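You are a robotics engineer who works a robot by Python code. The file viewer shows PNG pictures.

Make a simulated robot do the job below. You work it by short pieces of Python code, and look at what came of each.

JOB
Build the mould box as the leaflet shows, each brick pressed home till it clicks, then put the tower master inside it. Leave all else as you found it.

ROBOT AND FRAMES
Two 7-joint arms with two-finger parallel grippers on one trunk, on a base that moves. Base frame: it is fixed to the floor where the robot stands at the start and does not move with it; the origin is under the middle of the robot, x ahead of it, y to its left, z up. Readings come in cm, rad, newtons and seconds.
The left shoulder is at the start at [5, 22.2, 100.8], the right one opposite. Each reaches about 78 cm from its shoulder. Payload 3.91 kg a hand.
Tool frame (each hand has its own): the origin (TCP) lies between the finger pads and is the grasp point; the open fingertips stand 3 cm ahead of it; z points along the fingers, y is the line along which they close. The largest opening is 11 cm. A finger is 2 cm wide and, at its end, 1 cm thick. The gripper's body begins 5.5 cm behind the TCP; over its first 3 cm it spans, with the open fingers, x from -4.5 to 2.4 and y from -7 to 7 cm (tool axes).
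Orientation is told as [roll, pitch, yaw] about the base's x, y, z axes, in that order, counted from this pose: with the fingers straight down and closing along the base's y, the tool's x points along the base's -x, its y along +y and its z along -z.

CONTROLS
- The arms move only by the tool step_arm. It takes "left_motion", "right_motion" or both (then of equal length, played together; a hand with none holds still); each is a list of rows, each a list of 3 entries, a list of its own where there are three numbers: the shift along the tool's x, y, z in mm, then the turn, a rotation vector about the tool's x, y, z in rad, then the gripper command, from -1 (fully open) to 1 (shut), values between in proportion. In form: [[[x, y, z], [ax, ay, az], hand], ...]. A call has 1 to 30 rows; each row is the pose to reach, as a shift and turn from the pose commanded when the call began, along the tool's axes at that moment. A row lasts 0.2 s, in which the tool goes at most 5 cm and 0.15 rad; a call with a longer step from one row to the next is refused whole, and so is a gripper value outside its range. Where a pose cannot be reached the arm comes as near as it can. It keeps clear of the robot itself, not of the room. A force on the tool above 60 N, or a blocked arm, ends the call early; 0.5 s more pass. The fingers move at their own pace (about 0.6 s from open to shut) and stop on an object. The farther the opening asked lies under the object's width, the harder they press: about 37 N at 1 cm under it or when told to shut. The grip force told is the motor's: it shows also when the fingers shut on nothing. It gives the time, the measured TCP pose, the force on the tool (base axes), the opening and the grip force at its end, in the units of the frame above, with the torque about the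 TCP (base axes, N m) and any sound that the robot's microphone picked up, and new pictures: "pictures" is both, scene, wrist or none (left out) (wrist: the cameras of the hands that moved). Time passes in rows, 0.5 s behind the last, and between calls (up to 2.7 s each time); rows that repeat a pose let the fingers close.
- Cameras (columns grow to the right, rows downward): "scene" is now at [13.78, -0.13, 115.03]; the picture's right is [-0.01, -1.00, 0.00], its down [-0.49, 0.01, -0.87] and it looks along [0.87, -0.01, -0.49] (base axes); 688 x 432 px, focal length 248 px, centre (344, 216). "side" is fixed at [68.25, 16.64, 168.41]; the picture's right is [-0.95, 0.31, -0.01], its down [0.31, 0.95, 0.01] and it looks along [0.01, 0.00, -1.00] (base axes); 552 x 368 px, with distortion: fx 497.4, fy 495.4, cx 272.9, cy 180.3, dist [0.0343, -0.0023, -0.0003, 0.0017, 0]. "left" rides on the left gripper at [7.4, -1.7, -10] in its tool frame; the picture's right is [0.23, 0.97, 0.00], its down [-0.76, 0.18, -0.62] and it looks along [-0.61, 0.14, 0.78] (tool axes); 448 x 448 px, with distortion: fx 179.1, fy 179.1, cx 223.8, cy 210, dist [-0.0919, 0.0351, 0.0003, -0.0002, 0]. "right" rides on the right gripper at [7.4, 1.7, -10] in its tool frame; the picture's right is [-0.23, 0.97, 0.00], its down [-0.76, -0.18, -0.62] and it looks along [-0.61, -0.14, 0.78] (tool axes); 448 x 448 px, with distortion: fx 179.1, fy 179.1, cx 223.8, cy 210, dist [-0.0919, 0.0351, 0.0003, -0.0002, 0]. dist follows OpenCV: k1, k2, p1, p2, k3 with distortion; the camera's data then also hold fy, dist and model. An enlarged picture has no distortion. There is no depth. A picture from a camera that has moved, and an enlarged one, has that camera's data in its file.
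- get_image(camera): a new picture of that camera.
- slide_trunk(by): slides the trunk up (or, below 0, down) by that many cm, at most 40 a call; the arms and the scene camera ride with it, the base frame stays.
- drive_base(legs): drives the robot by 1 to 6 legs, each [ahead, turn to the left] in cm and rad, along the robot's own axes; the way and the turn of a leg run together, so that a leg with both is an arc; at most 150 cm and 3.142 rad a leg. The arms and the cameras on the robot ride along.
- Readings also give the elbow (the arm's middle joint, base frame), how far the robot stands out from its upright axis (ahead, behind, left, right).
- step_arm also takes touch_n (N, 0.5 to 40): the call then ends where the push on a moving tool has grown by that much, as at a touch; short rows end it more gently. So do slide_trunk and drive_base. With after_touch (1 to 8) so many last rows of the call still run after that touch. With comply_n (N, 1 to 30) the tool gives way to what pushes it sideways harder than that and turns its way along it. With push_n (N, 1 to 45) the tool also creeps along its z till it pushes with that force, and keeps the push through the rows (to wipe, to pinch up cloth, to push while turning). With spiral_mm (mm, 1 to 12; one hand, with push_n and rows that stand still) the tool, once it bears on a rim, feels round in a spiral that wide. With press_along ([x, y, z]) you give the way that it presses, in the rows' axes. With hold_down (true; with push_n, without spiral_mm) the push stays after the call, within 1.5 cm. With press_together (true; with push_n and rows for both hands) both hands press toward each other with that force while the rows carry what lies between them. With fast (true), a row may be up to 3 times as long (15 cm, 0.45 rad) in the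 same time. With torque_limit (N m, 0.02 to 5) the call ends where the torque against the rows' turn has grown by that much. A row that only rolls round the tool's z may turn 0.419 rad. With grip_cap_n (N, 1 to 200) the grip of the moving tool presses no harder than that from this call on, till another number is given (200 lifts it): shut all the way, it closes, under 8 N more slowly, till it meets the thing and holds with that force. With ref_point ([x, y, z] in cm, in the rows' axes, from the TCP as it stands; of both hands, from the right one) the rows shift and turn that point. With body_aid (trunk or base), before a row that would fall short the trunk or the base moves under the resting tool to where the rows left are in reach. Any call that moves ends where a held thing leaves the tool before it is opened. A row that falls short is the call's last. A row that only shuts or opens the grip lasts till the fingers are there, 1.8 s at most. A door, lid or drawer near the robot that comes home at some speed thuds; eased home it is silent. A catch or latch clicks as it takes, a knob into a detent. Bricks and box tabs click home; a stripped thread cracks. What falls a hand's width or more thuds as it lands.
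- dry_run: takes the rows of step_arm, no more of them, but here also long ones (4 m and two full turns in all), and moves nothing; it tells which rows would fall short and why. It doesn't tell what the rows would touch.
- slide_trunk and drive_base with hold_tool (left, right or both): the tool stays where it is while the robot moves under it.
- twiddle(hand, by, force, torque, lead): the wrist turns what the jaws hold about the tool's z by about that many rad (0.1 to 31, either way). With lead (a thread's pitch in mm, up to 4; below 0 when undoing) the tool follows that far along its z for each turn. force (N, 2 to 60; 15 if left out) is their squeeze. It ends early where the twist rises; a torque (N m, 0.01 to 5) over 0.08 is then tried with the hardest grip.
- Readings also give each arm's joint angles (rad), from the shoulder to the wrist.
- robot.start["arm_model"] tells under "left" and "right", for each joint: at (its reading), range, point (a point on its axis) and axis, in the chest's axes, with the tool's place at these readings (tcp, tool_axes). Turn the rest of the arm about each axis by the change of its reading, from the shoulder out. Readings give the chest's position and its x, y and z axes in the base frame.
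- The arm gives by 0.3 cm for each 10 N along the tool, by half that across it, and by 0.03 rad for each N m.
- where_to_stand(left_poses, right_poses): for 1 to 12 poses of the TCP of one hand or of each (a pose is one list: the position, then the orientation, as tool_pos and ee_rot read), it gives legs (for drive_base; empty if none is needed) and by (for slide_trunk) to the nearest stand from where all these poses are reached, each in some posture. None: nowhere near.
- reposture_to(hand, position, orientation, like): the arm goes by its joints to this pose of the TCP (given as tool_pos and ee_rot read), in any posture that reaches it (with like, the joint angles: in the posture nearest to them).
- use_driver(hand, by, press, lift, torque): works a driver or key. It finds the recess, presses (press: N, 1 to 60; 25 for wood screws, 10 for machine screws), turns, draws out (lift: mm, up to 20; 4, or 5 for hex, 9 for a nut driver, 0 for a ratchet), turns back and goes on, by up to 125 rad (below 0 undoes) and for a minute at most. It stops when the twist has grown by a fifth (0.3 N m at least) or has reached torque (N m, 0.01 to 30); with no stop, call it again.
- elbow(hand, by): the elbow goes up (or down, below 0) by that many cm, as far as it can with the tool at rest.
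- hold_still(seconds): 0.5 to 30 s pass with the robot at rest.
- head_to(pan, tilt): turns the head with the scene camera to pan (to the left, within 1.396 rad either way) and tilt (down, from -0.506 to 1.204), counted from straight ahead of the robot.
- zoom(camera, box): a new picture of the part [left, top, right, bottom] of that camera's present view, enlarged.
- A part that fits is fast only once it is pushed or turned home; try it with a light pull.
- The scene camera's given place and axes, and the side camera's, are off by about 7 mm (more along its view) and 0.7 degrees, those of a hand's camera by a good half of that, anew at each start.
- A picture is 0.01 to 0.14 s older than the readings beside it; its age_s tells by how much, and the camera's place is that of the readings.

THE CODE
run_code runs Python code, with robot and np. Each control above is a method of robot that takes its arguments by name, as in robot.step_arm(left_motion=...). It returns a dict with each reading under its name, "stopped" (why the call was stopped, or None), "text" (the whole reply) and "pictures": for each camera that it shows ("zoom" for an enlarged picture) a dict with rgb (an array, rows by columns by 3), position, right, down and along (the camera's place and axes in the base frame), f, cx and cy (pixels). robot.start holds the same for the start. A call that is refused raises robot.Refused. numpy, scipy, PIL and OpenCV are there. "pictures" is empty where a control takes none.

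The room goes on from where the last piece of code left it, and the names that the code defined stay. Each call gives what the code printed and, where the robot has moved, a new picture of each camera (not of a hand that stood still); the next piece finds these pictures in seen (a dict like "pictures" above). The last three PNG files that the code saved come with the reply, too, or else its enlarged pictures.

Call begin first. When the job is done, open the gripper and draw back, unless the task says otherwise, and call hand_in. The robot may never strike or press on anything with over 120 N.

Request:
begin()

```text
The code runs in /workdir/runs/start0.
time_s: 0.0
left_tool_pos: [45.06, 23.44, 105.65]
left_ee_rot: [0.0, 0.0, 0.0]
left_wrist_force: [0.7, -1.0, -0.5]
left_torque: [-0.01, 0.0, -0.02]
left_width: 11.0
left_finger_force: 0.0
left_joint angles: [2.051, 0.735, -1.484, 1.447, -1.241, 2.011, -2.339]
left_elbow: [25.86, 40.72, 111.94]
right_tool_pos: [32.22, -11.39, 102.9]
right_ee_rot: [0.001, 0.0, -0.001]
right_wrist_force: [-0.3, 0.5, 0.2]
right_torque: [-0.05, -0.02, -0.02]
right_width: 11.0
right_finger_force: 0.1
right_joint angles: [1.848, 0.579, -1.122, 1.957, -1.087, 2.011, -1.599]
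right_elbow: [29.7, -37.32, 108.44]
trunk travel left (down, up): [-25.0, 23.2]
robot x, y, heading: [-0.0, -0.27, -0.008]
stands out: [49.8, 29.3, 47.2, 43.8]
chest position: [0.11, -0.04, 100.79]
chest axes: [[1.0, 0.0, 0.0], [0.0, 1.0, 0.0], [0.0, 0.0, 1.0]]
head pan, tilt: [-0.014, 0.511]
at 0 s; pictures: scene, right, left, side
```

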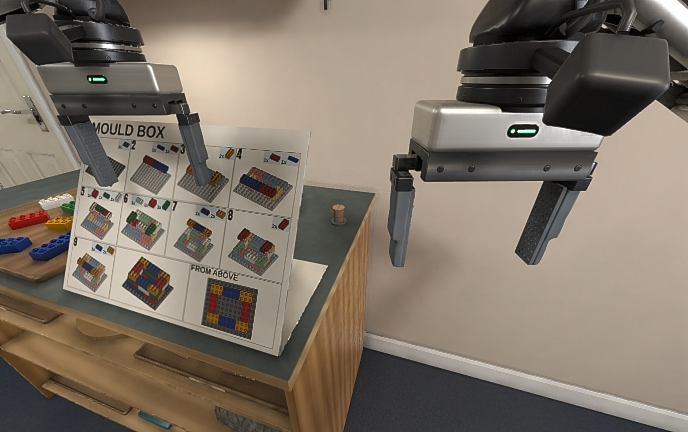

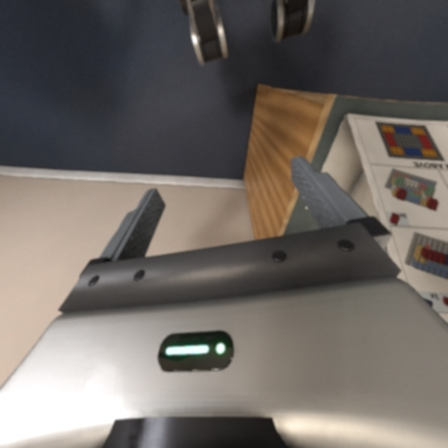

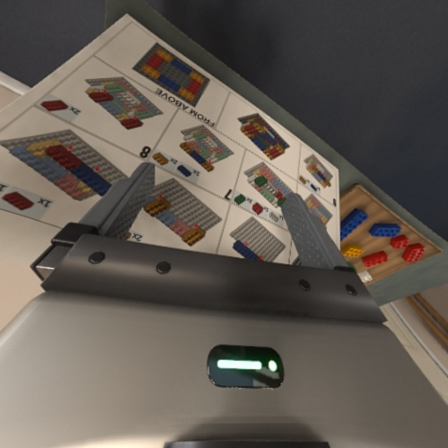

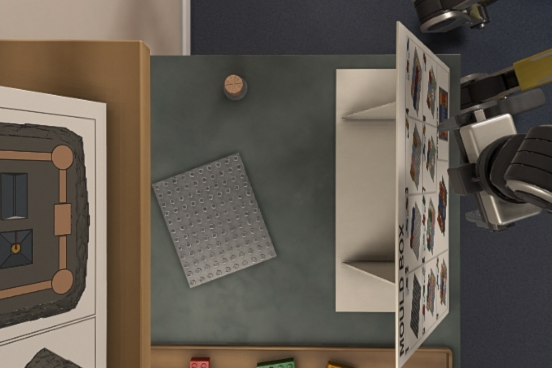

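```python
import numpy as np, cv2, json
from PIL import Image
print(robot.start.keys())
for k,v in robot.start.items():
    if k not in ('pictures','text'): print(k, v)
r=robot.zoom(camera='scene', box=[50,110,330,370])
print(r['text'])
print({k:(v if k!='rgb' else v.shape) for k,v in r['pictures']['zoom'].items()})
```

```text
dict_keys(['stopped', 'text', 'time_s', 'left_tool_pos', 'left_ee_rot', 'left_wrist_force', 'left_torque', 'left_width', 'left_finger_force', 'left_joint angles', 'left_elbow', 'right_tool_pos', 'right_ee_rot', 'right_wrist_force', 'right_torque', 'right_width', 'right_finger_force', 'right_joint angles', 'right_elbow', 'trunk travel left (down, up)', 'robot x, y, heading', 'stands out', 'chest position', 'chest axes', 'head pan, tilt', 'pictures', 'arm_model'])
stopped None
time_s 0.0
left_tool_pos [45.06, 23.44, 105.65]
left_ee_rot [0.0, 0.0, 0.0]
left_wrist_force [0.7, -1.0, -0.5]
left_torque [-0.01, 0.0, -0.02]
left_width 11.0
left_finger_force 0.0
left_joint angles [2.051, 0.735, -1.484, 1.447, -1.241, 2.011, -2.339]
left_elbow [25.86, 40.72, 111.94]
right_tool_pos [32.22, -11.39, 102.9]
right_ee_rot [0.001, 0.0, -0.001]
right_wrist_force [-0.3, 0.5, 0.2]
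right_torque [-0.05, -0.02, -0.02]
right_width 11.0
right_finger_force 0.1
right_joint angles [1.848, 0.579, -1.122, 1.957, -1.087, 2.011, -1.599]
right_elbow [29.7, -37.32, 108.44]
trunk travel left (down, up) [-25.0, 23.2]
robot x, y, heading [-0.0, -0.27, -0.008]
stands out [49.8, 29.3, 47.2, 43.8]
chest position [0.11, -0.04, 100.79]
chest axes [[1.0, 0.0, 0.0], [0.0, 1.0, 0.0], [0.0, 0.0, 1.0]]
head pan, tilt [-0.014, 0.511]
arm_model {'left': {'at': [2.05094, 0.73391, -1.48318, 1.44705, -1.24145, 2.00992, -2.33804], 'range': [[-1.15192, 2.96706], [-0.40143, 2.56563], [-2.56563, 2.56563], [0.03491, 2.51327], [-2.86234, 2.86234], [-2.00713, 2.00713], [-3.00197, 3.00197]], 'point': [[5.0, 15.78, 0.0], [5.0, 22.22, 0.0], [10.88, 28.2, 3.06], [25.7, 40.68, 10.98], [32.66, 36.19, 15.48], [44.97, 23.43, 23.81], [44.97, 23.43, 18.31]], 'axis': [[0.0, -1.0, 0.0], [-0.4619, 0.0, 0.8869], [-0.6586, -0.6698, -0.343], [0.5122, -0.065, -0.8564], [-0.6284, 0.6513, -0.4252], [0.7196, 0.6944, 0.0], [-0.0001, 0.0, 1.0]], 'slides': [False, False, False, False, False, False, False], 'tcp': [44.97, 23.43, 4.81], 'tool_axes': [[-1.0, -0.0002, -0.0001], [-0.0002, 1.0, 0.0], [0.0001, 0.0, -1.0]]}, 'right': {'at': [1.84848, 0.57893, -1.12207, 1.95669, -1.08717, 2.00992, -1.59925], 'range': [[-1.15192, 2.96706], [-0.40143, 2.56563], [-2.56563, 2.56563], [0.03491, 2.51327], [-2.86234, 2.86234], [-2.00713, 2.00713], [-3.00197, 3.00197]], 'point': [[5.0, -15.78, 0.0], [5.0, -22.22, 0.0], [12.19, -27.11, 2.05], [29.67, -37.0, 7.93], [31.66, -29.11, 12.7], [32.18, -11.39, 21.03], [32.17, -11.39, 15.53]], 'axis': [[0.0, -1.0, 0.0], [0.2742, 0.0, -0.9617], [0.8049, -0.5472, 0.2295], [-0.4753, -0.3631, 0.8014], [0.0261, 0.9046, 0.4254], [-0.9996, 0.0286, 0.0004], [-0.0004, 0.0002, -1.0]], 'slides':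 [False, False, False, False, False, False, False], 'tcp': [32.17, -11.39, 2.03], 'tool_axes': [[-1.0, 0.0002, 0.0004], [0.0002, 1.0, 0.0002], [-0.0004, 0.0002, -1.0]]}}
1.66 times; it has an f, cx and cy of its own
{'position': array([ 13.78,  -0.13, 115.03]), 'right': array([-0.0131, -0.9999,  0.    ]), 'down': array([-0.489 ,  0.0064, -0.8723]), 'along': array([ 0.8722, -0.0114, -0.489 ]), 'f': 412.0, 'cx': 571.6, 'cy': 176.1, 'age_s': 0.111, 'rgb': (432, 688, 3)}
at 0 s; pictures: 002_zoom.png
```

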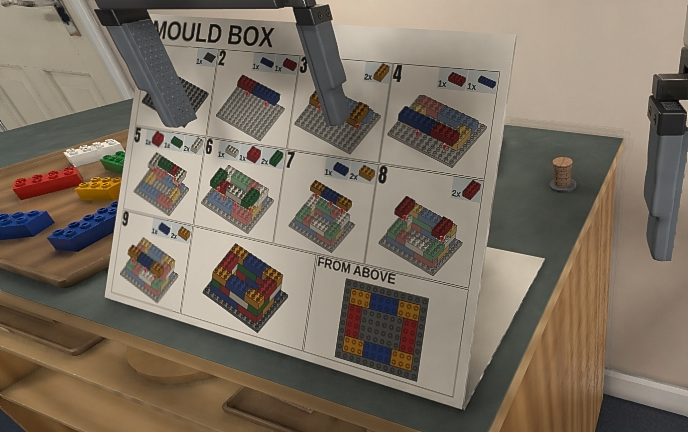

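```python
from scipy.spatial.transform import Rotation as Rot
R0=np.diag([-1.,1.,-1.])
S=dict(robot.start)
def upd(r):
    for k,v in r.items():
        if k not in('pictures',): S[k]=v
    return r
def rpy2R(rpy):
    return Rot.from_euler('xyz',rpy).as_matrix()@R0
def R2rpy(R):
    return Rot.from_matrix(R@R0.T).as_euler('xyz')
def save(p,name,scale=1):
    im=p['rgb'] if isinstance(p,dict) else p
    if scale!=1: im=cv2.resize(im,None,fx=scale,fy=scale,interpolation=cv2.INTER_CUBIC)
    Image.fromarray(im).save(name)
rows=[[[1.5*i*10/2,0,-20*i],[0,0,0],-1] for i in range(1,8)]
print(robot.dry_run(left_motion=rows)['text'])
r=upd(robot.step_arm(left_motion=rows,pictures='none'))
print(r['text'])
r=upd(robot.head_to(pan=0.6,tilt=0.5))
print(r['text'])
```

```text
every row is in reach
time_s: 1.9
left_tool_pos: [39.52, 23.57, 119.87]
left_ee_rot: [0.0, 0.0, 0.0]
left_wrist_force: [0.6, -0.1, 0.2]
left_torque: [0.0, 0.01, -0.03]
left_width: 11.0
left_finger_force: 0.0
left_joint angles: [2.738, 0.485, -2.234, 1.141, -0.686, 2.011, -2.635]
left_elbow: [16.75, 34.5, 124.9]
right_tool_pos: [32.21, -11.37, 102.9]
right_ee_rot: [0.001, 0.0, -0.001]
right_wrist_force: [0.2, -0.3, 0.8]
right_torque: [-0.02, 0.03, -0.02]
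right_width: 11.0
right_finger_force: 0.1
right_joint angles: [1.848, 0.578, -1.122, 1.957, -1.087, 2.011, -1.599]
right_elbow: [29.7, -37.32, 108.44]
left joints allow a turn about the tool's z of: [0.349, -5.76]
trunk travel left (down, up): [-25.0, 23.2]
robot x, y, heading: [-0.0, -0.27, -0.008]
stands out: [44.3, 29.3, 42.1, 43.8]
chest position: [0.11, -0.03, 100.79]
chest axes: [[1.0, 0.0, 0.0], [0.0, 1.0, -0.0001], [0.0, 0.0001, 1.0]]
head pan, tilt: [-0.014, 0.511]
time_s: 3.3
left_tool_pos: [39.57, 23.51, 119.76]
left_ee_rot: [0.0, 0.0, 0.0]
left_wrist_force: [-0.2, 0.1, -0.3]
left_torque: [0.01, -0.01, -0.01]
left_width: 11.0
left_finger_force: 0.1
left_joint angles: [2.737, 0.487, -2.232, 1.143, -0.689, 2.011, -2.634]
left_elbow: [16.75, 34.5, 124.9]
right_tool_pos: [32.22, -11.39, 102.9]
right_ee_rot: [0.001, 0.0, -0.001]
right_wrist_force: [-0.7, -0.1, 0.3]
right_torque: [0.01, 0.0, -0.01]
right_width: 11.0
right_finger_force: 0.1
right_joint angles: [1.848, 0.579, -1.122, 1.957, -1.087, 2.011, -1.599]
right_elbow: [29.7, -37.32, 108.44]
trunk travel left (down, up): [-25.0, 23.2]
robot x, y, heading: [-0.0, -0.27, -0.008]
stands out: [44.3, 29.3, 42.1, 43.8]
chest position: [0.11, -0.04, 100.79]
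chest axes: [[1.0, 0.0, 0.0], [0.0, 1.0, 0.0], [0.0, 0.0, 1.0]]
head pan, tilt: [0.6, 0.497]
at 3 s; pictures: scene, left, side
```

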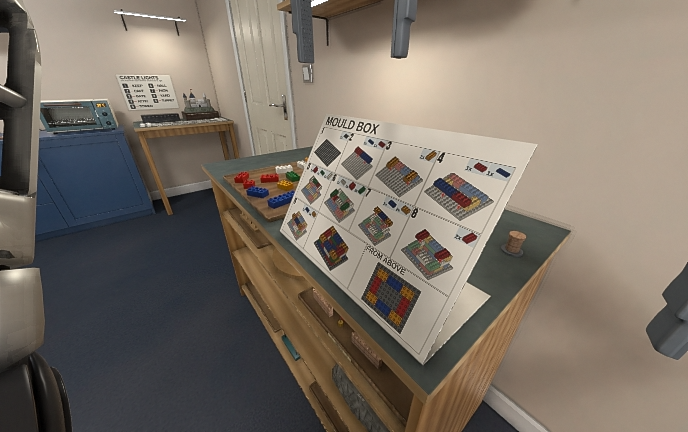

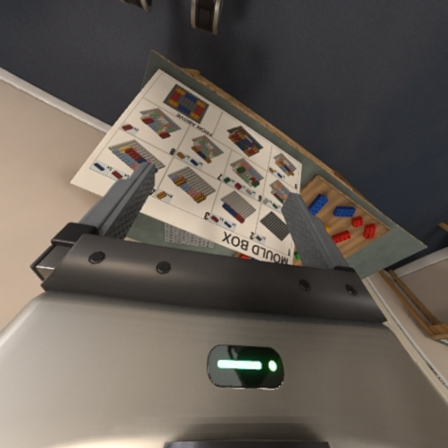

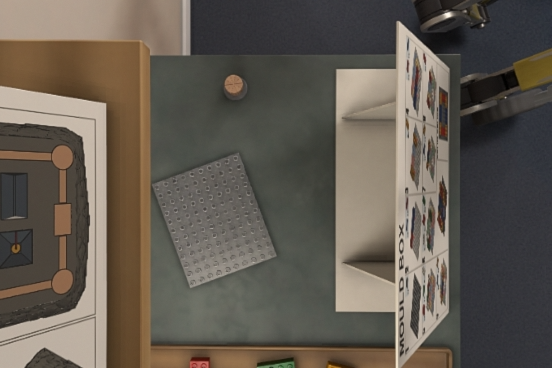

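```python
r=upd(robot.head_to(pan=0.35,tilt=0.5))
save(r['pictures']['scene'],'a.png',2)
```

```text
at 4 s; pictures: scene, side, a.png
```

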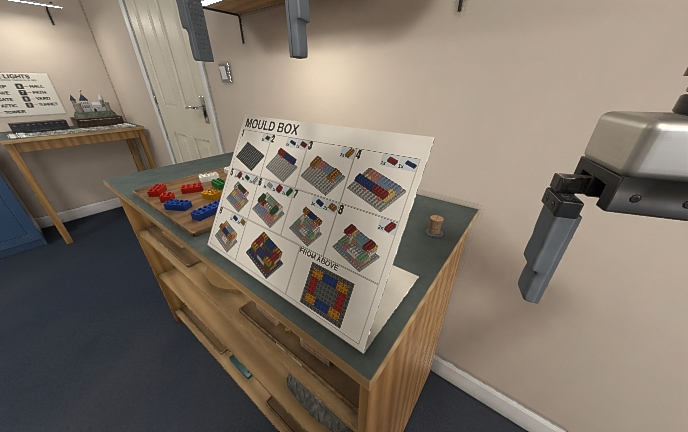

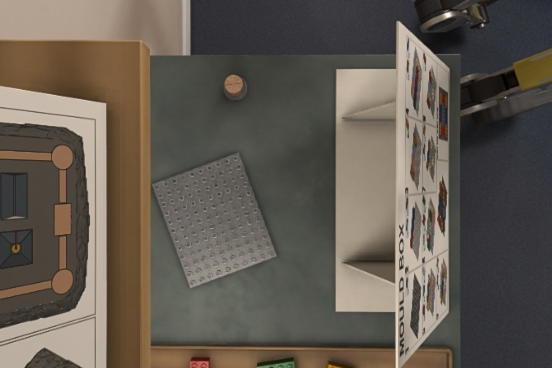

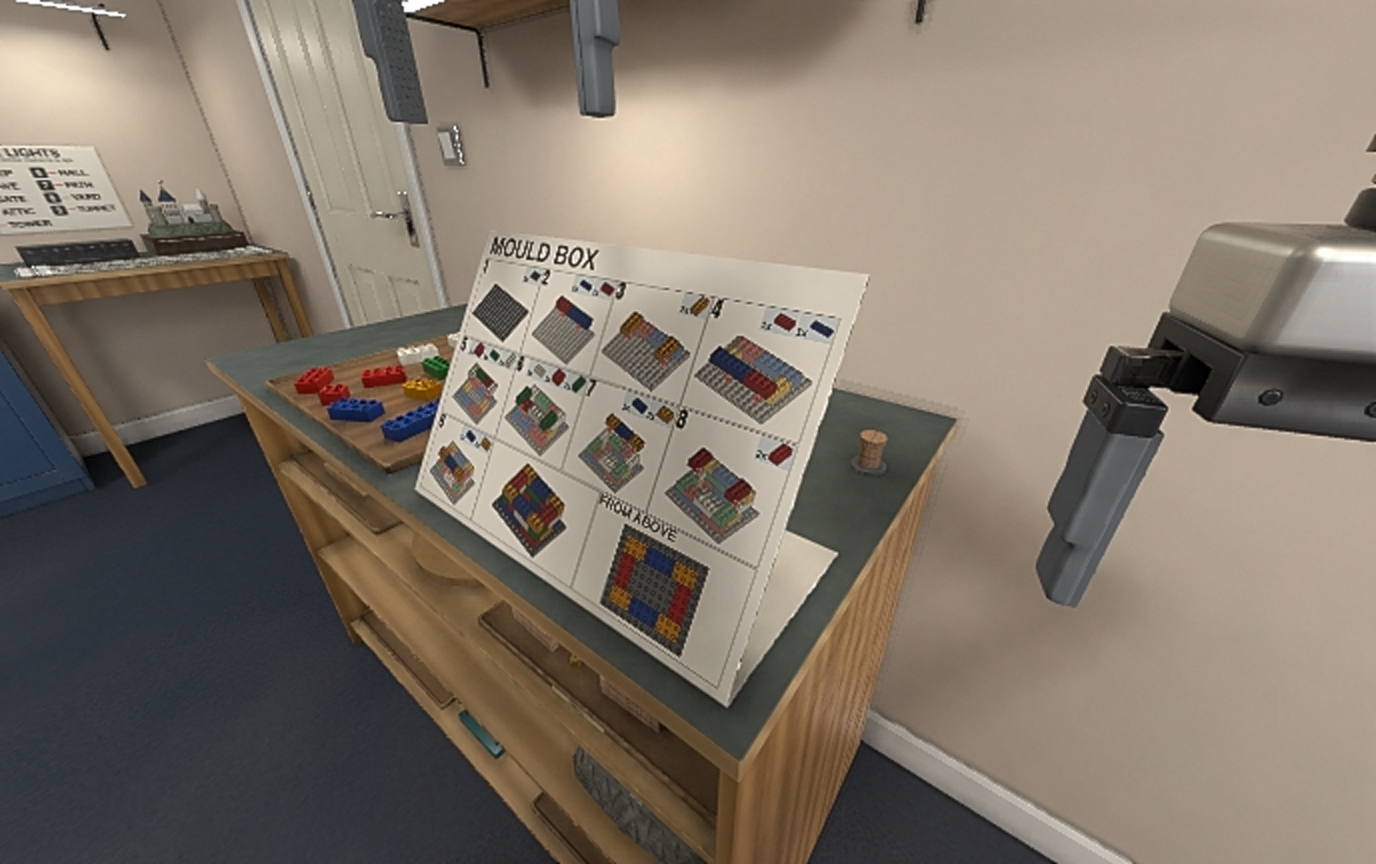

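```python
Z={}
def zoomc(cam,cx,cy,mag=6):
    W,H={'scene':(688,432),'side':(552,368),'left':(448,448),'right':(448,448)}[cam]
    w,h=W/mag,H/mag
    x0=min(max(cx-w/2,0),W-w); y0=min(max(cy-h/2,0),H-h)
    r=robot.zoom(camera=cam,box=[x0,y0,x0+w,y0+h])
    return r['pictures']['zoom']
Z['12']=zoomc('scene',275,158); save(Z['12'],'z1.png',2)
Z['34']=zoomc('scene',355,175); save(Z['34'],'z2.png',2)
Z['56']=zoomc('scene',270,205); save(Z['56'],'z3.png',2)
```

```text
at 4 s; pictures: z1.png, z2.png, z3.png
```

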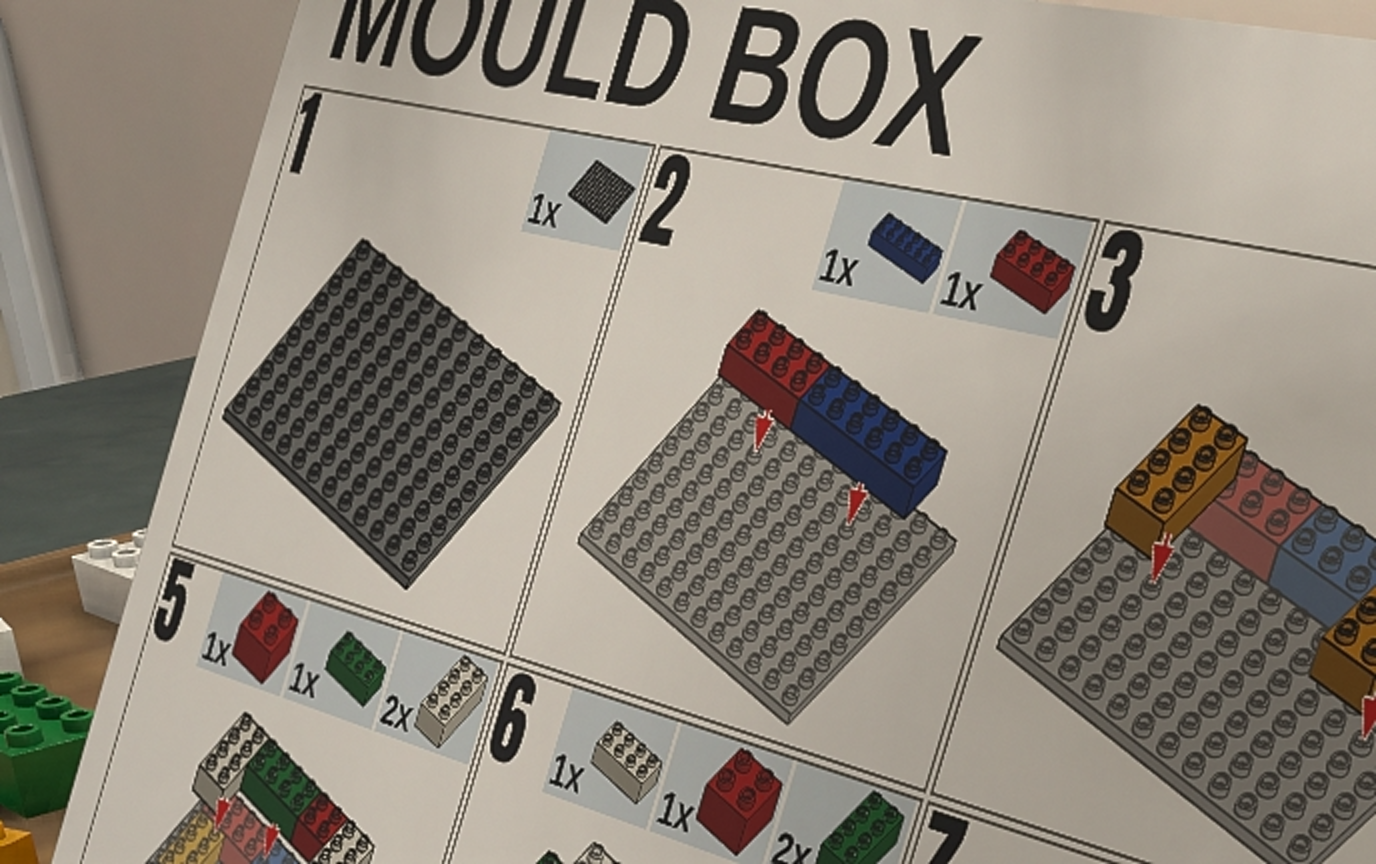

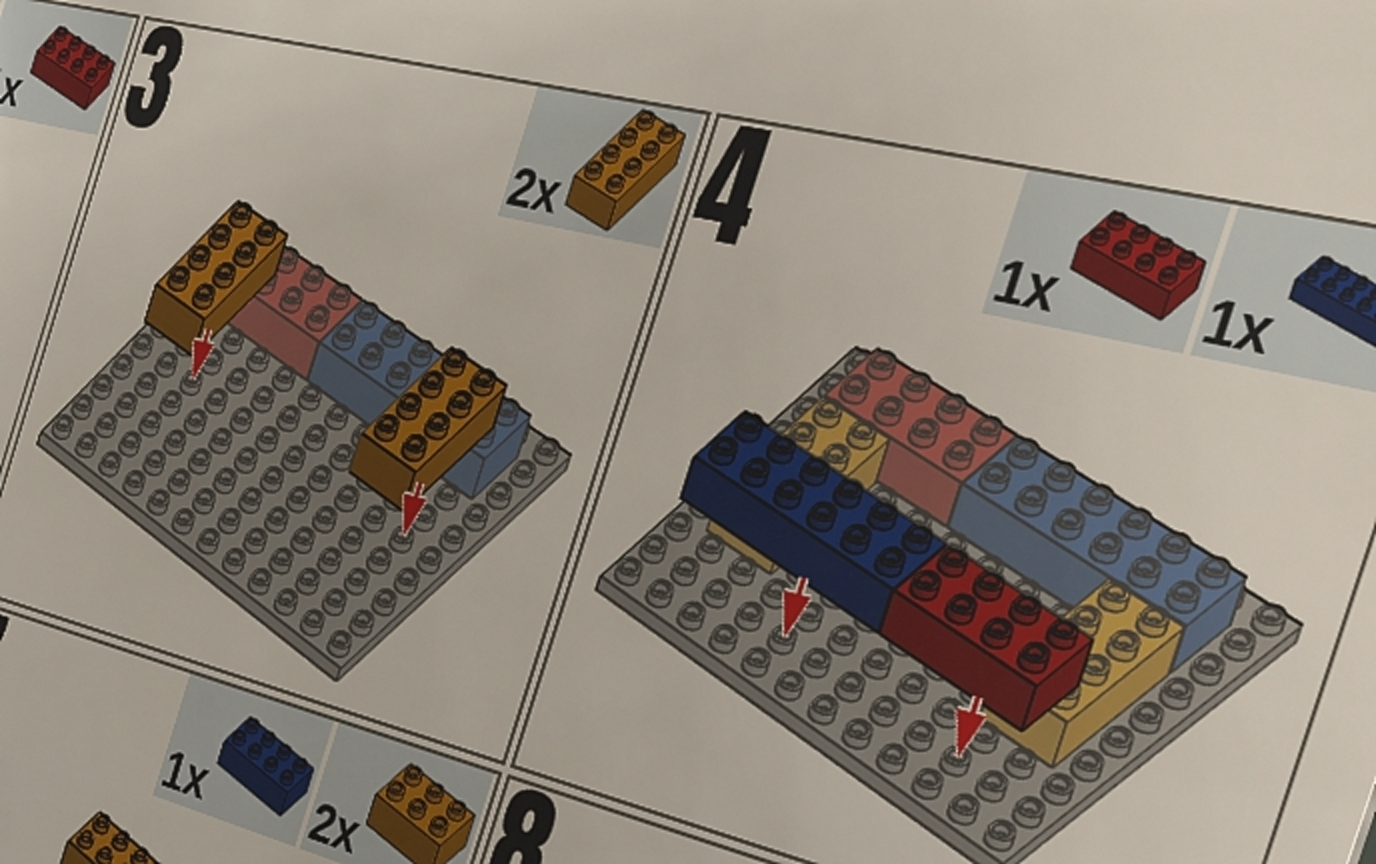

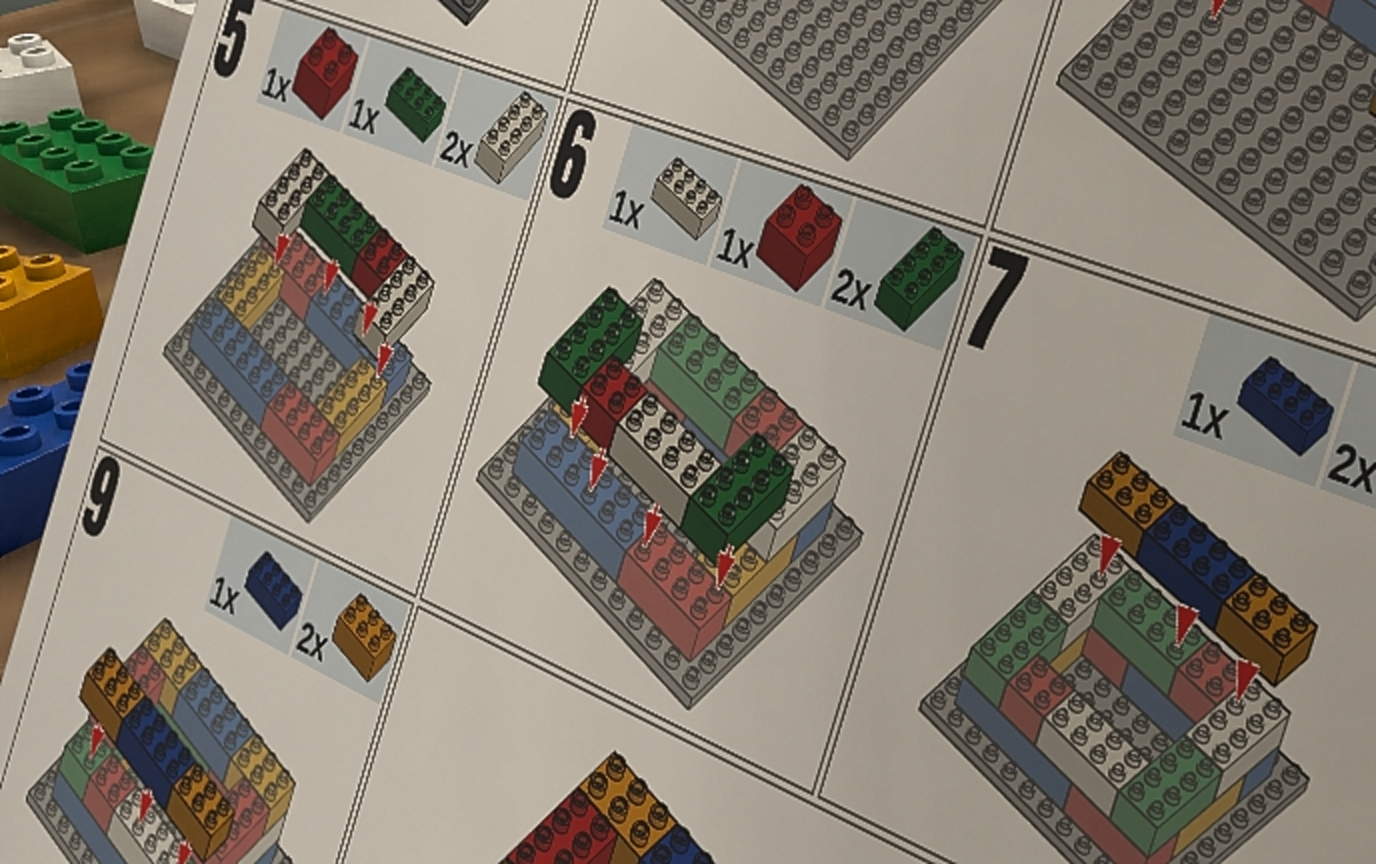

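```python
tiles=[]
for cx in (255,330,400):
    for cy in (150,200,250,300):
        tiles.append(zoomc('scene',cx,cy))
sc=seen['scene']
print(sc['f'],sc['cx'],sc['cy'],tiles[0]['f'],tiles[0]['cx'],tiles[0]['cy'])
big=np.zeros((432*6,688*6,3),np.uint8)
for t in tiles:
    s=sc['f']*6/t['f']
    M=np.array([[s,0,sc['cx']*6-s*t['cx']],[0,s,sc['cy']*6-s*t['cy']]])
    w=cv2.warpAffine(t['rgb'],M,(688*6,432*6),flags=cv2.INTER_LINEAR)
    m=cv2.warpAffine(np.ones((432,688),np.uint8)*255,M,(688*6,432*6),flags=cv2.INTER_LINEAR)>254
    big[m]=w[m]
src=np.float32([[491,231],[870,274],[728,704],[415,487]])*3
dst=np.float32([[0,0],[3000,0],[3000,2100],[0,2100]])
Hh=cv2.getPerspectiveTransform(src,dst)
rect=cv2.warpPerspective(big,Hh,(3000,2100),flags=cv2.INTER_CUBIC)
save(cv2.resize(rect,(1500,1050),interpolation=cv2.INTER_AREA),'leaf.png')
save(rect[1380:,700:],'l2.png')
save(rect[780:1450,1480:],'l3.png')
```

```text
247.9 344.0 216.0 1487.7 878.0 612.0
at 4 s; pictures: leaf.png, l3.png
```

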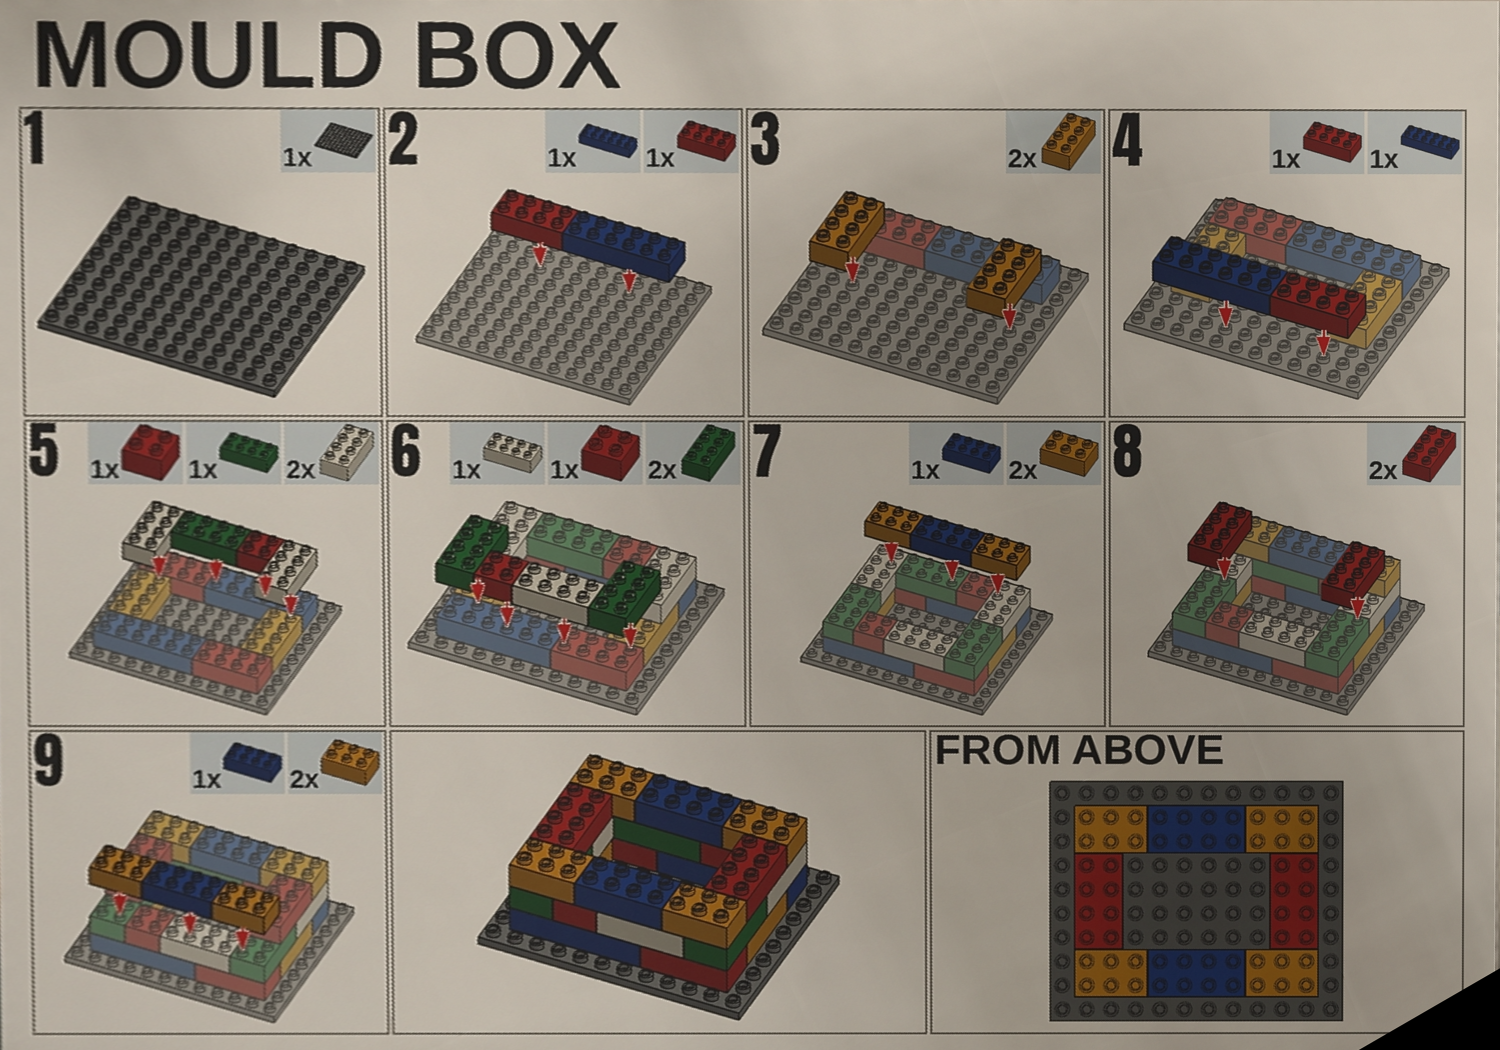

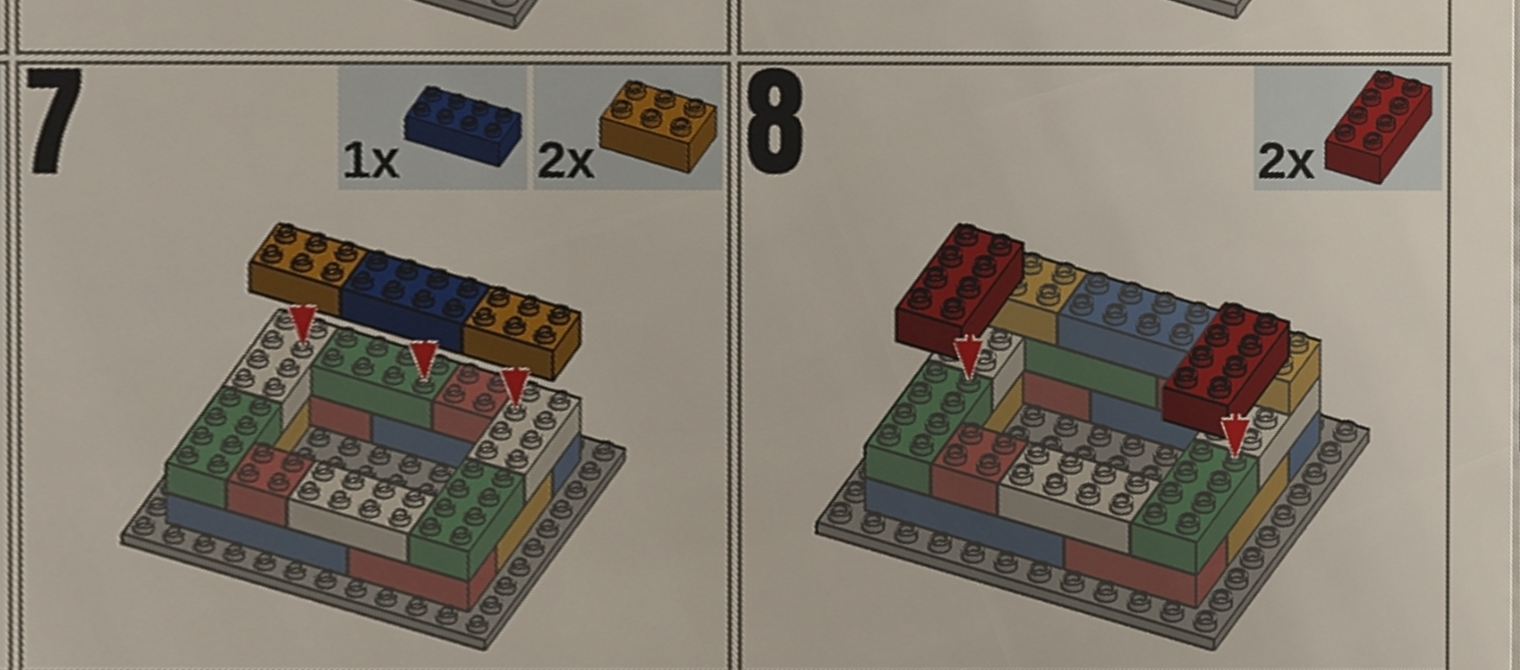

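```python
ims=[]
for pan,tilt in [(0.0,1.2),(1.35,0.8),(-1.35,0.8),(0.3,-0.1)]:
    r=upd(robot.head_to(pan=pan,tilt=tilt)); ims.append(r['pictures']['scene'])
save(np.vstack([np.hstack([ims[0]['rgb'],ims[1]['rgb']]),np.hstack([ims[2]['rgb'],ims[3]['rgb']])]),'a.png')
look0=ims
print(robot.where_to_stand(right_poses=[[[81,20,86],[0,0,0]]])['text'])
print(robot.where_to_stand(left_poses=[[[81,20,86],[0,0,0]]])['text'])
```

```text
Traceback (most recent call last):
  File "code6", line 7, in <module>
    print(robot.where_to_stand(right_poses=[[[81,20,86],[0,0,0]]])['text'])
          ~~~~~~~~~~~~~~~~~~~~^^^^^^^^^^^^^^^^^^^^^^^^^^^^^^^^^^^^
Refused: a pose must be a list of 6 entries
at 13 s; pictures: scene, side, a.png
```

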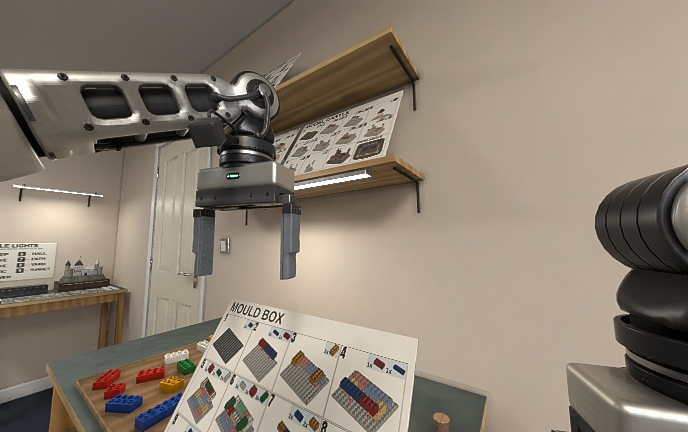

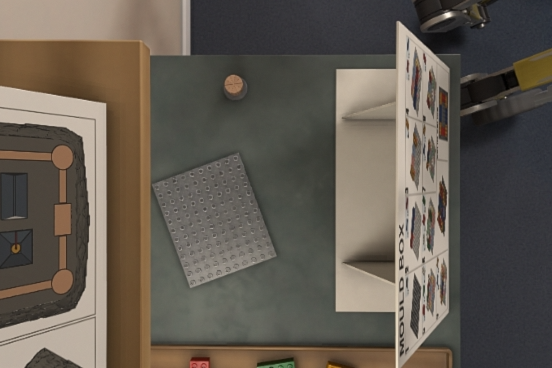

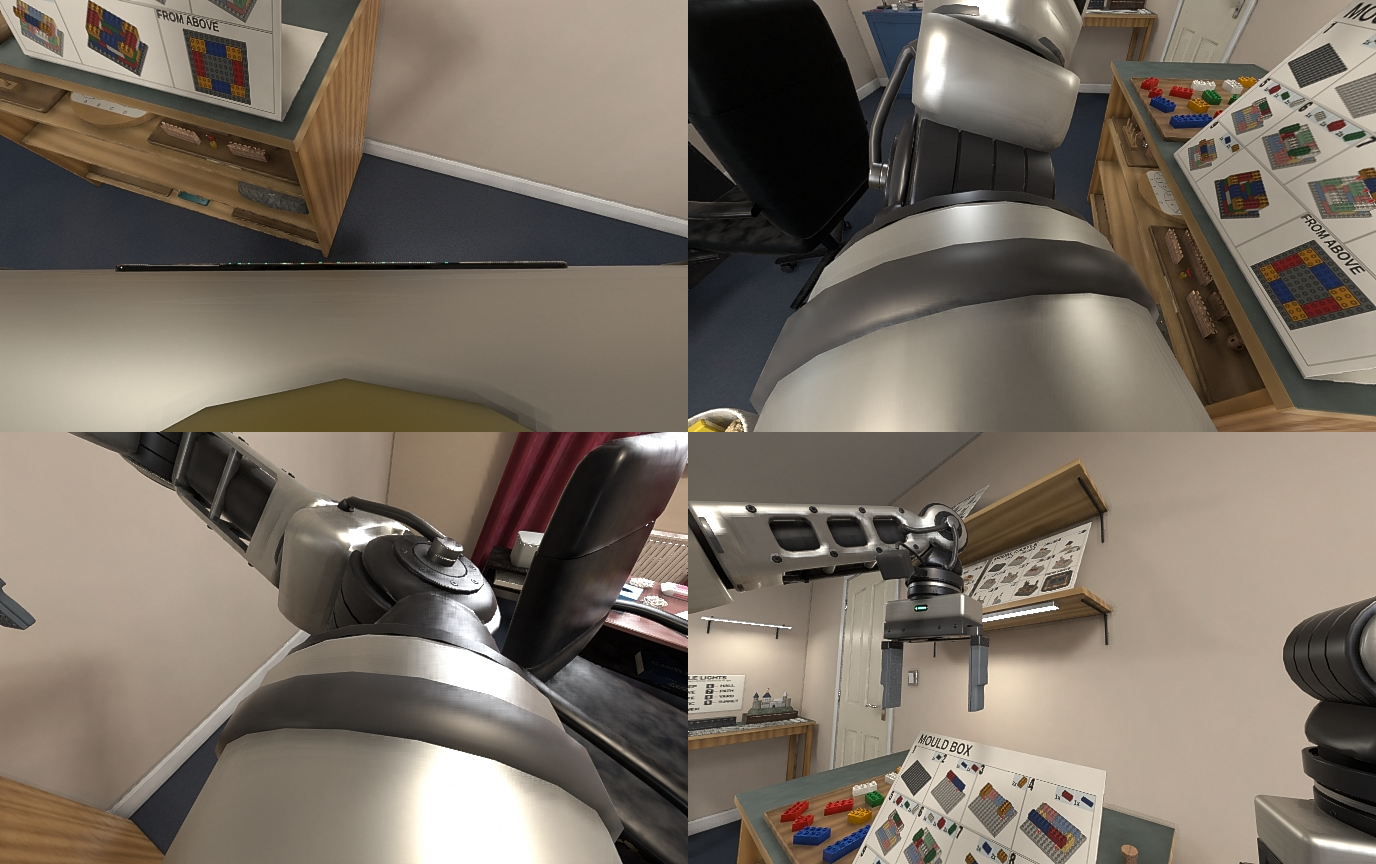

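```python
r=upd(robot.slide_trunk(by=20)); print(r['text'])
ims=[]
for pan,tilt in [(0.3,0.7),(1.0,0.7),(1.39,0.3),(-1.39,0.3)]:
    r=upd(robot.head_to(pan=pan,tilt=tilt)); ims.append(r['pictures']['scene'])
save(np.vstack([np.hstack([ims[0]['rgb'],ims[1]['rgb']]),np.hstack([ims[2]['rgb'],ims[3]['rgb']])]),'a.png')
look1=ims
```

```text
time_s: 15.8
left_tool_pos: [39.69, 23.41, 139.78]
left_ee_rot: [0.0, 0.0, 0.0]
left_wrist_force: [-1.5, 0.2, -1.1]
left_torque: [0.03, 0.0, -0.02]
left_width: 11.0
left_finger_force: 0.0
left_joint angles: [2.737, 0.487, -2.232, 1.143, -0.689, 2.009, -2.632]
left_elbow: [16.9, 34.96, 145.09]
right_tool_pos: [32.24, -11.31, 122.77]
right_ee_rot: [0.001, 0.002, -0.001]
right_wrist_force: [0.1, -0.9, -0.4]
right_torque: [-0.01, 0.0, -0.02]
right_width: 11.0
right_finger_force: 0.1
right_joint angles: [1.847, 0.579, -1.121, 1.958, -1.089, 2.011, -1.599]
right_elbow: [29.79, -37.12, 128.72]
trunk travel left (down, up): [-45.0, 3.2]
robot x, y, heading: [-0.0, -0.27, -0.008]
stands out: [44.3, 29.3, 42.1, 43.8]
chest position: [-0.05, 0.03, 120.71]
chest axes: [[1.0, 0.0, -0.0001], [0.0, 1.0, 0.0], [0.0001, 0.0, 1.0]]
head pan, tilt: [0.298, -0.098]
at 23 s; pictures: scene, right, left, side, a.png
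```

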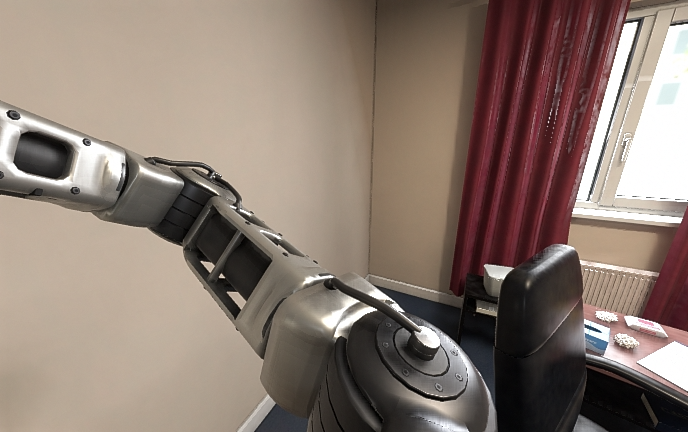

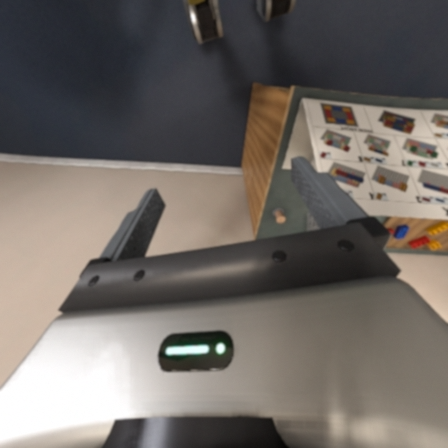

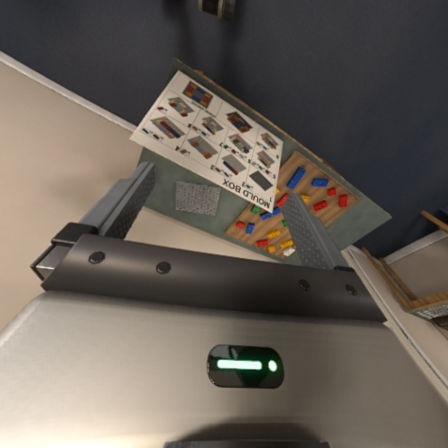

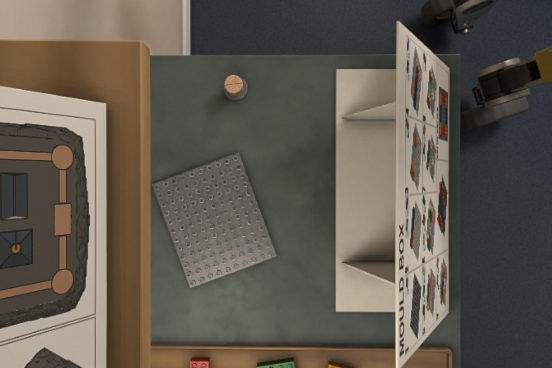

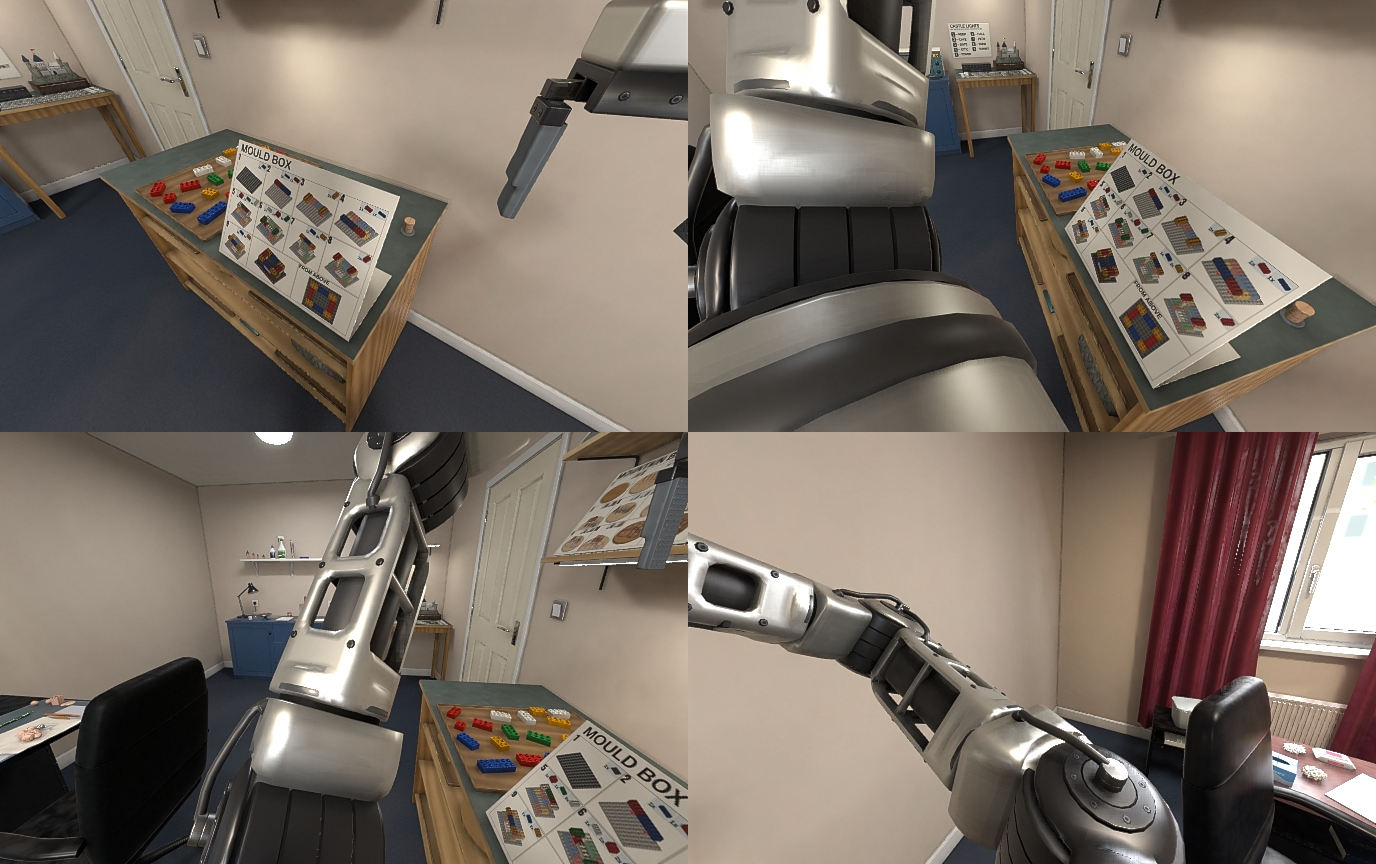

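```python
np.set_printoptions(precision=2,suppress=True,linewidth=160)
def Kd(p):
    K=np.array([[p['f'],0,p['cx']],[0,p.get('fy',p['f']),p['cy']],[0,0,1.]])
    return K,np.array(p.get('dist',[0,0,0,0,0]),float)
def camR(p):
    M=np.array([p['right'],p['down'],p['along']],float).T
    U,_,Vt=np.linalg.svd(M); return U@Vt
def ray(p,u,v):
    K,d=Kd(p)
    n=cv2.undistortPoints(np.array([[[u,v]]],float),K,d)[0,0]
    w=camR(p)@np.array([n[0],n[1],1]); return np.array(p['position'],float),w/np.linalg.norm(w)
def onz(p,u,v,z):
    o,d=ray(p,u,v); return o+d*(z-o[2])/d[2]
def proj(p,X):
    K,d=Kd(p); X=np.atleast_2d(X).astype(float)
    c=(X-np.array(p['position']))@camR(p)
    return cv2.projectPoints(c.reshape(-1,1,3),np.zeros(3),np.zeros(3),K,d)[0].reshape(-1,2)
def tri(*obs):
    A=np.zeros((3,3));b=np.zeros(3)
    for p,u,v in obs:
        o,d=ray(p,u,v);P=np.eye(3)-np.outer(d,d);A+=P;b+=P@o
    X=np.linalg.solve(A,b)
    return X,[round(float(np.linalg.norm(proj(p,X)[0]-[u,v])),1) for p,u,v in obs]
sd=seen['side']
print({k:v for k,v in sd.items() if k!='rgb'})
print({k:v for k,v in seen['left'].items() if k!='rgb'})
print('table corner',tri((sd,460,55),(look1[0],353,361),(look0[0],295,140)))
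print('tower top',tri((sd,233,84),(look1[0],410,220)))
print('leaflet top R',tri((sd,397,21),(look1[0],401,193)))
for n,uv in dict(tFL=(101,179),tBL=(223,129),tBR=(448,203),tFR=(353,361),trayFR=(205,242),trayFL=(135,188),leafBL=(219,249),leafBR=(347,342)).items():
    print(n,onz(look1[0],*uv,80))
print('chair wheel',onz(look0[1],100,265,0))
print('chair back top',tri((look1[2],200,230),(look0[1],150,10)))
print('chair back bot',tri((look1[2],205,385),(look0[1],185,185)))
for h in ('right','left'):
    print(robot.where_to_stand(**{h+'_poses':[[81,20,86,0,0,0]]})['text'])
```

```text
{'position': array([ 68.25,  16.64, 168.41]), 'right': array([-0.95,  0.31, -0.01]), 'down': array([0.31, 0.95, 0.01]), 'along': array([ 0.01,  0.  , -1.  ]), 'f': 497.4, 'cx': 272.9, 'cy': 180.3, 'fy': 495.4, 'dist': array([ 0.03, -0.  , -0.  ,  0.  ,  0.  ]), 'model': 'radial', 'age_s': 0.107}
{'position': array([ 32.22,  21.76, 149.79]), 'right': array([-0.23,  0.97,  0.  ]), 'down': array([0.76, 0.18, 0.62]), 'along': array([ 0.61,  0.14, -0.78]), 'f': 179.1, 'cx': 223.8, 'cy': 210.0, 'fy': 179.1, 'dist': array([-0.09,  0.04,  0.  , -0.  ,  0.  ]), 'model': 'radial', 'age_s': 0.129}
table corner (array([31.56,  6.39, 81.35]), [3.1, 4.1, 4.2])
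tower top (array([70.61, -0.08, 85.78]), [2.6, 1.5])
leaflet top R (array([ 49.18,   3.44, 108.84]), [1.9, 1.3])
tFL [ 66.35 122.15  80.  ]
tBL [126.43 109.98  80.  ]
tBR [ 90.8  -11.94  80.  ]
tFR [31.3   6.55 80.  ]
trayFR [49.53 57.11 80.  ]
trayFL [ 65.4  103.04  80.  ]
leafBL [48.41 51.31 80.  ]
leafBR [34.42  8.71 80.  ]
chair wheel [-104.28  107.76    0.  ]
chair back top (array([-30.32, 108.98, 103.01]), [7.1, 10.8])
chair back bot (array([-23.76,  68.81,  70.52]), [2.2, 2.0])
legs: [[0.0, -0.588], [54.08, 0.0], [0.0, 2.159]]
by: -10.0
legs: [[0.0, -0.588], [54.08, 0.0], [0.0, 0.588]]
by: 0.0
at 23 s; pictures: scene, side
```

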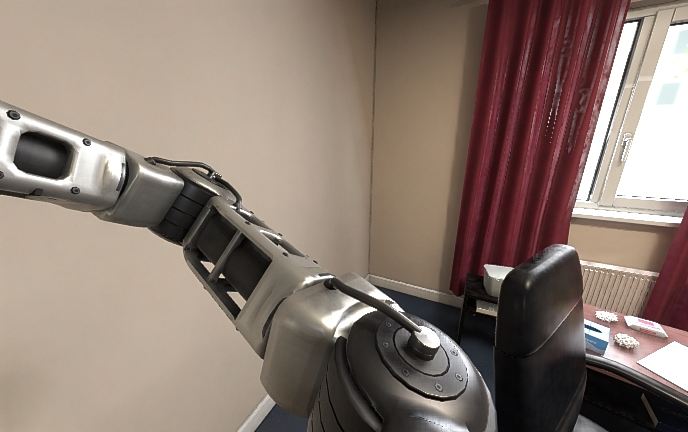

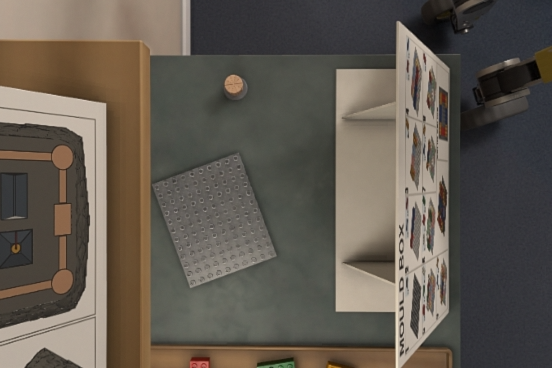

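```python
import time
t=time.time()
p=zoomc('side',215,220,2.4); save(p,'z1.png',2); sidePlate0=p
p=zoomc('side',235,87,6); save(p,'z2.png',1)
print(time.time()-t)
r=upd(robot.head_to(pan=0.0,tilt=0.7))
print(time.time()-t)
uv=proj(r['pictures']['scene'],[70.6,0,83.5])[0]
p=zoomc('scene',*uv,6); save(p,'z3.png',1)
```

```text
2.4657833576202393
5.758022308349609
at 25 s; pictures: scene, side, z1.png, z2.png, z3.png
```

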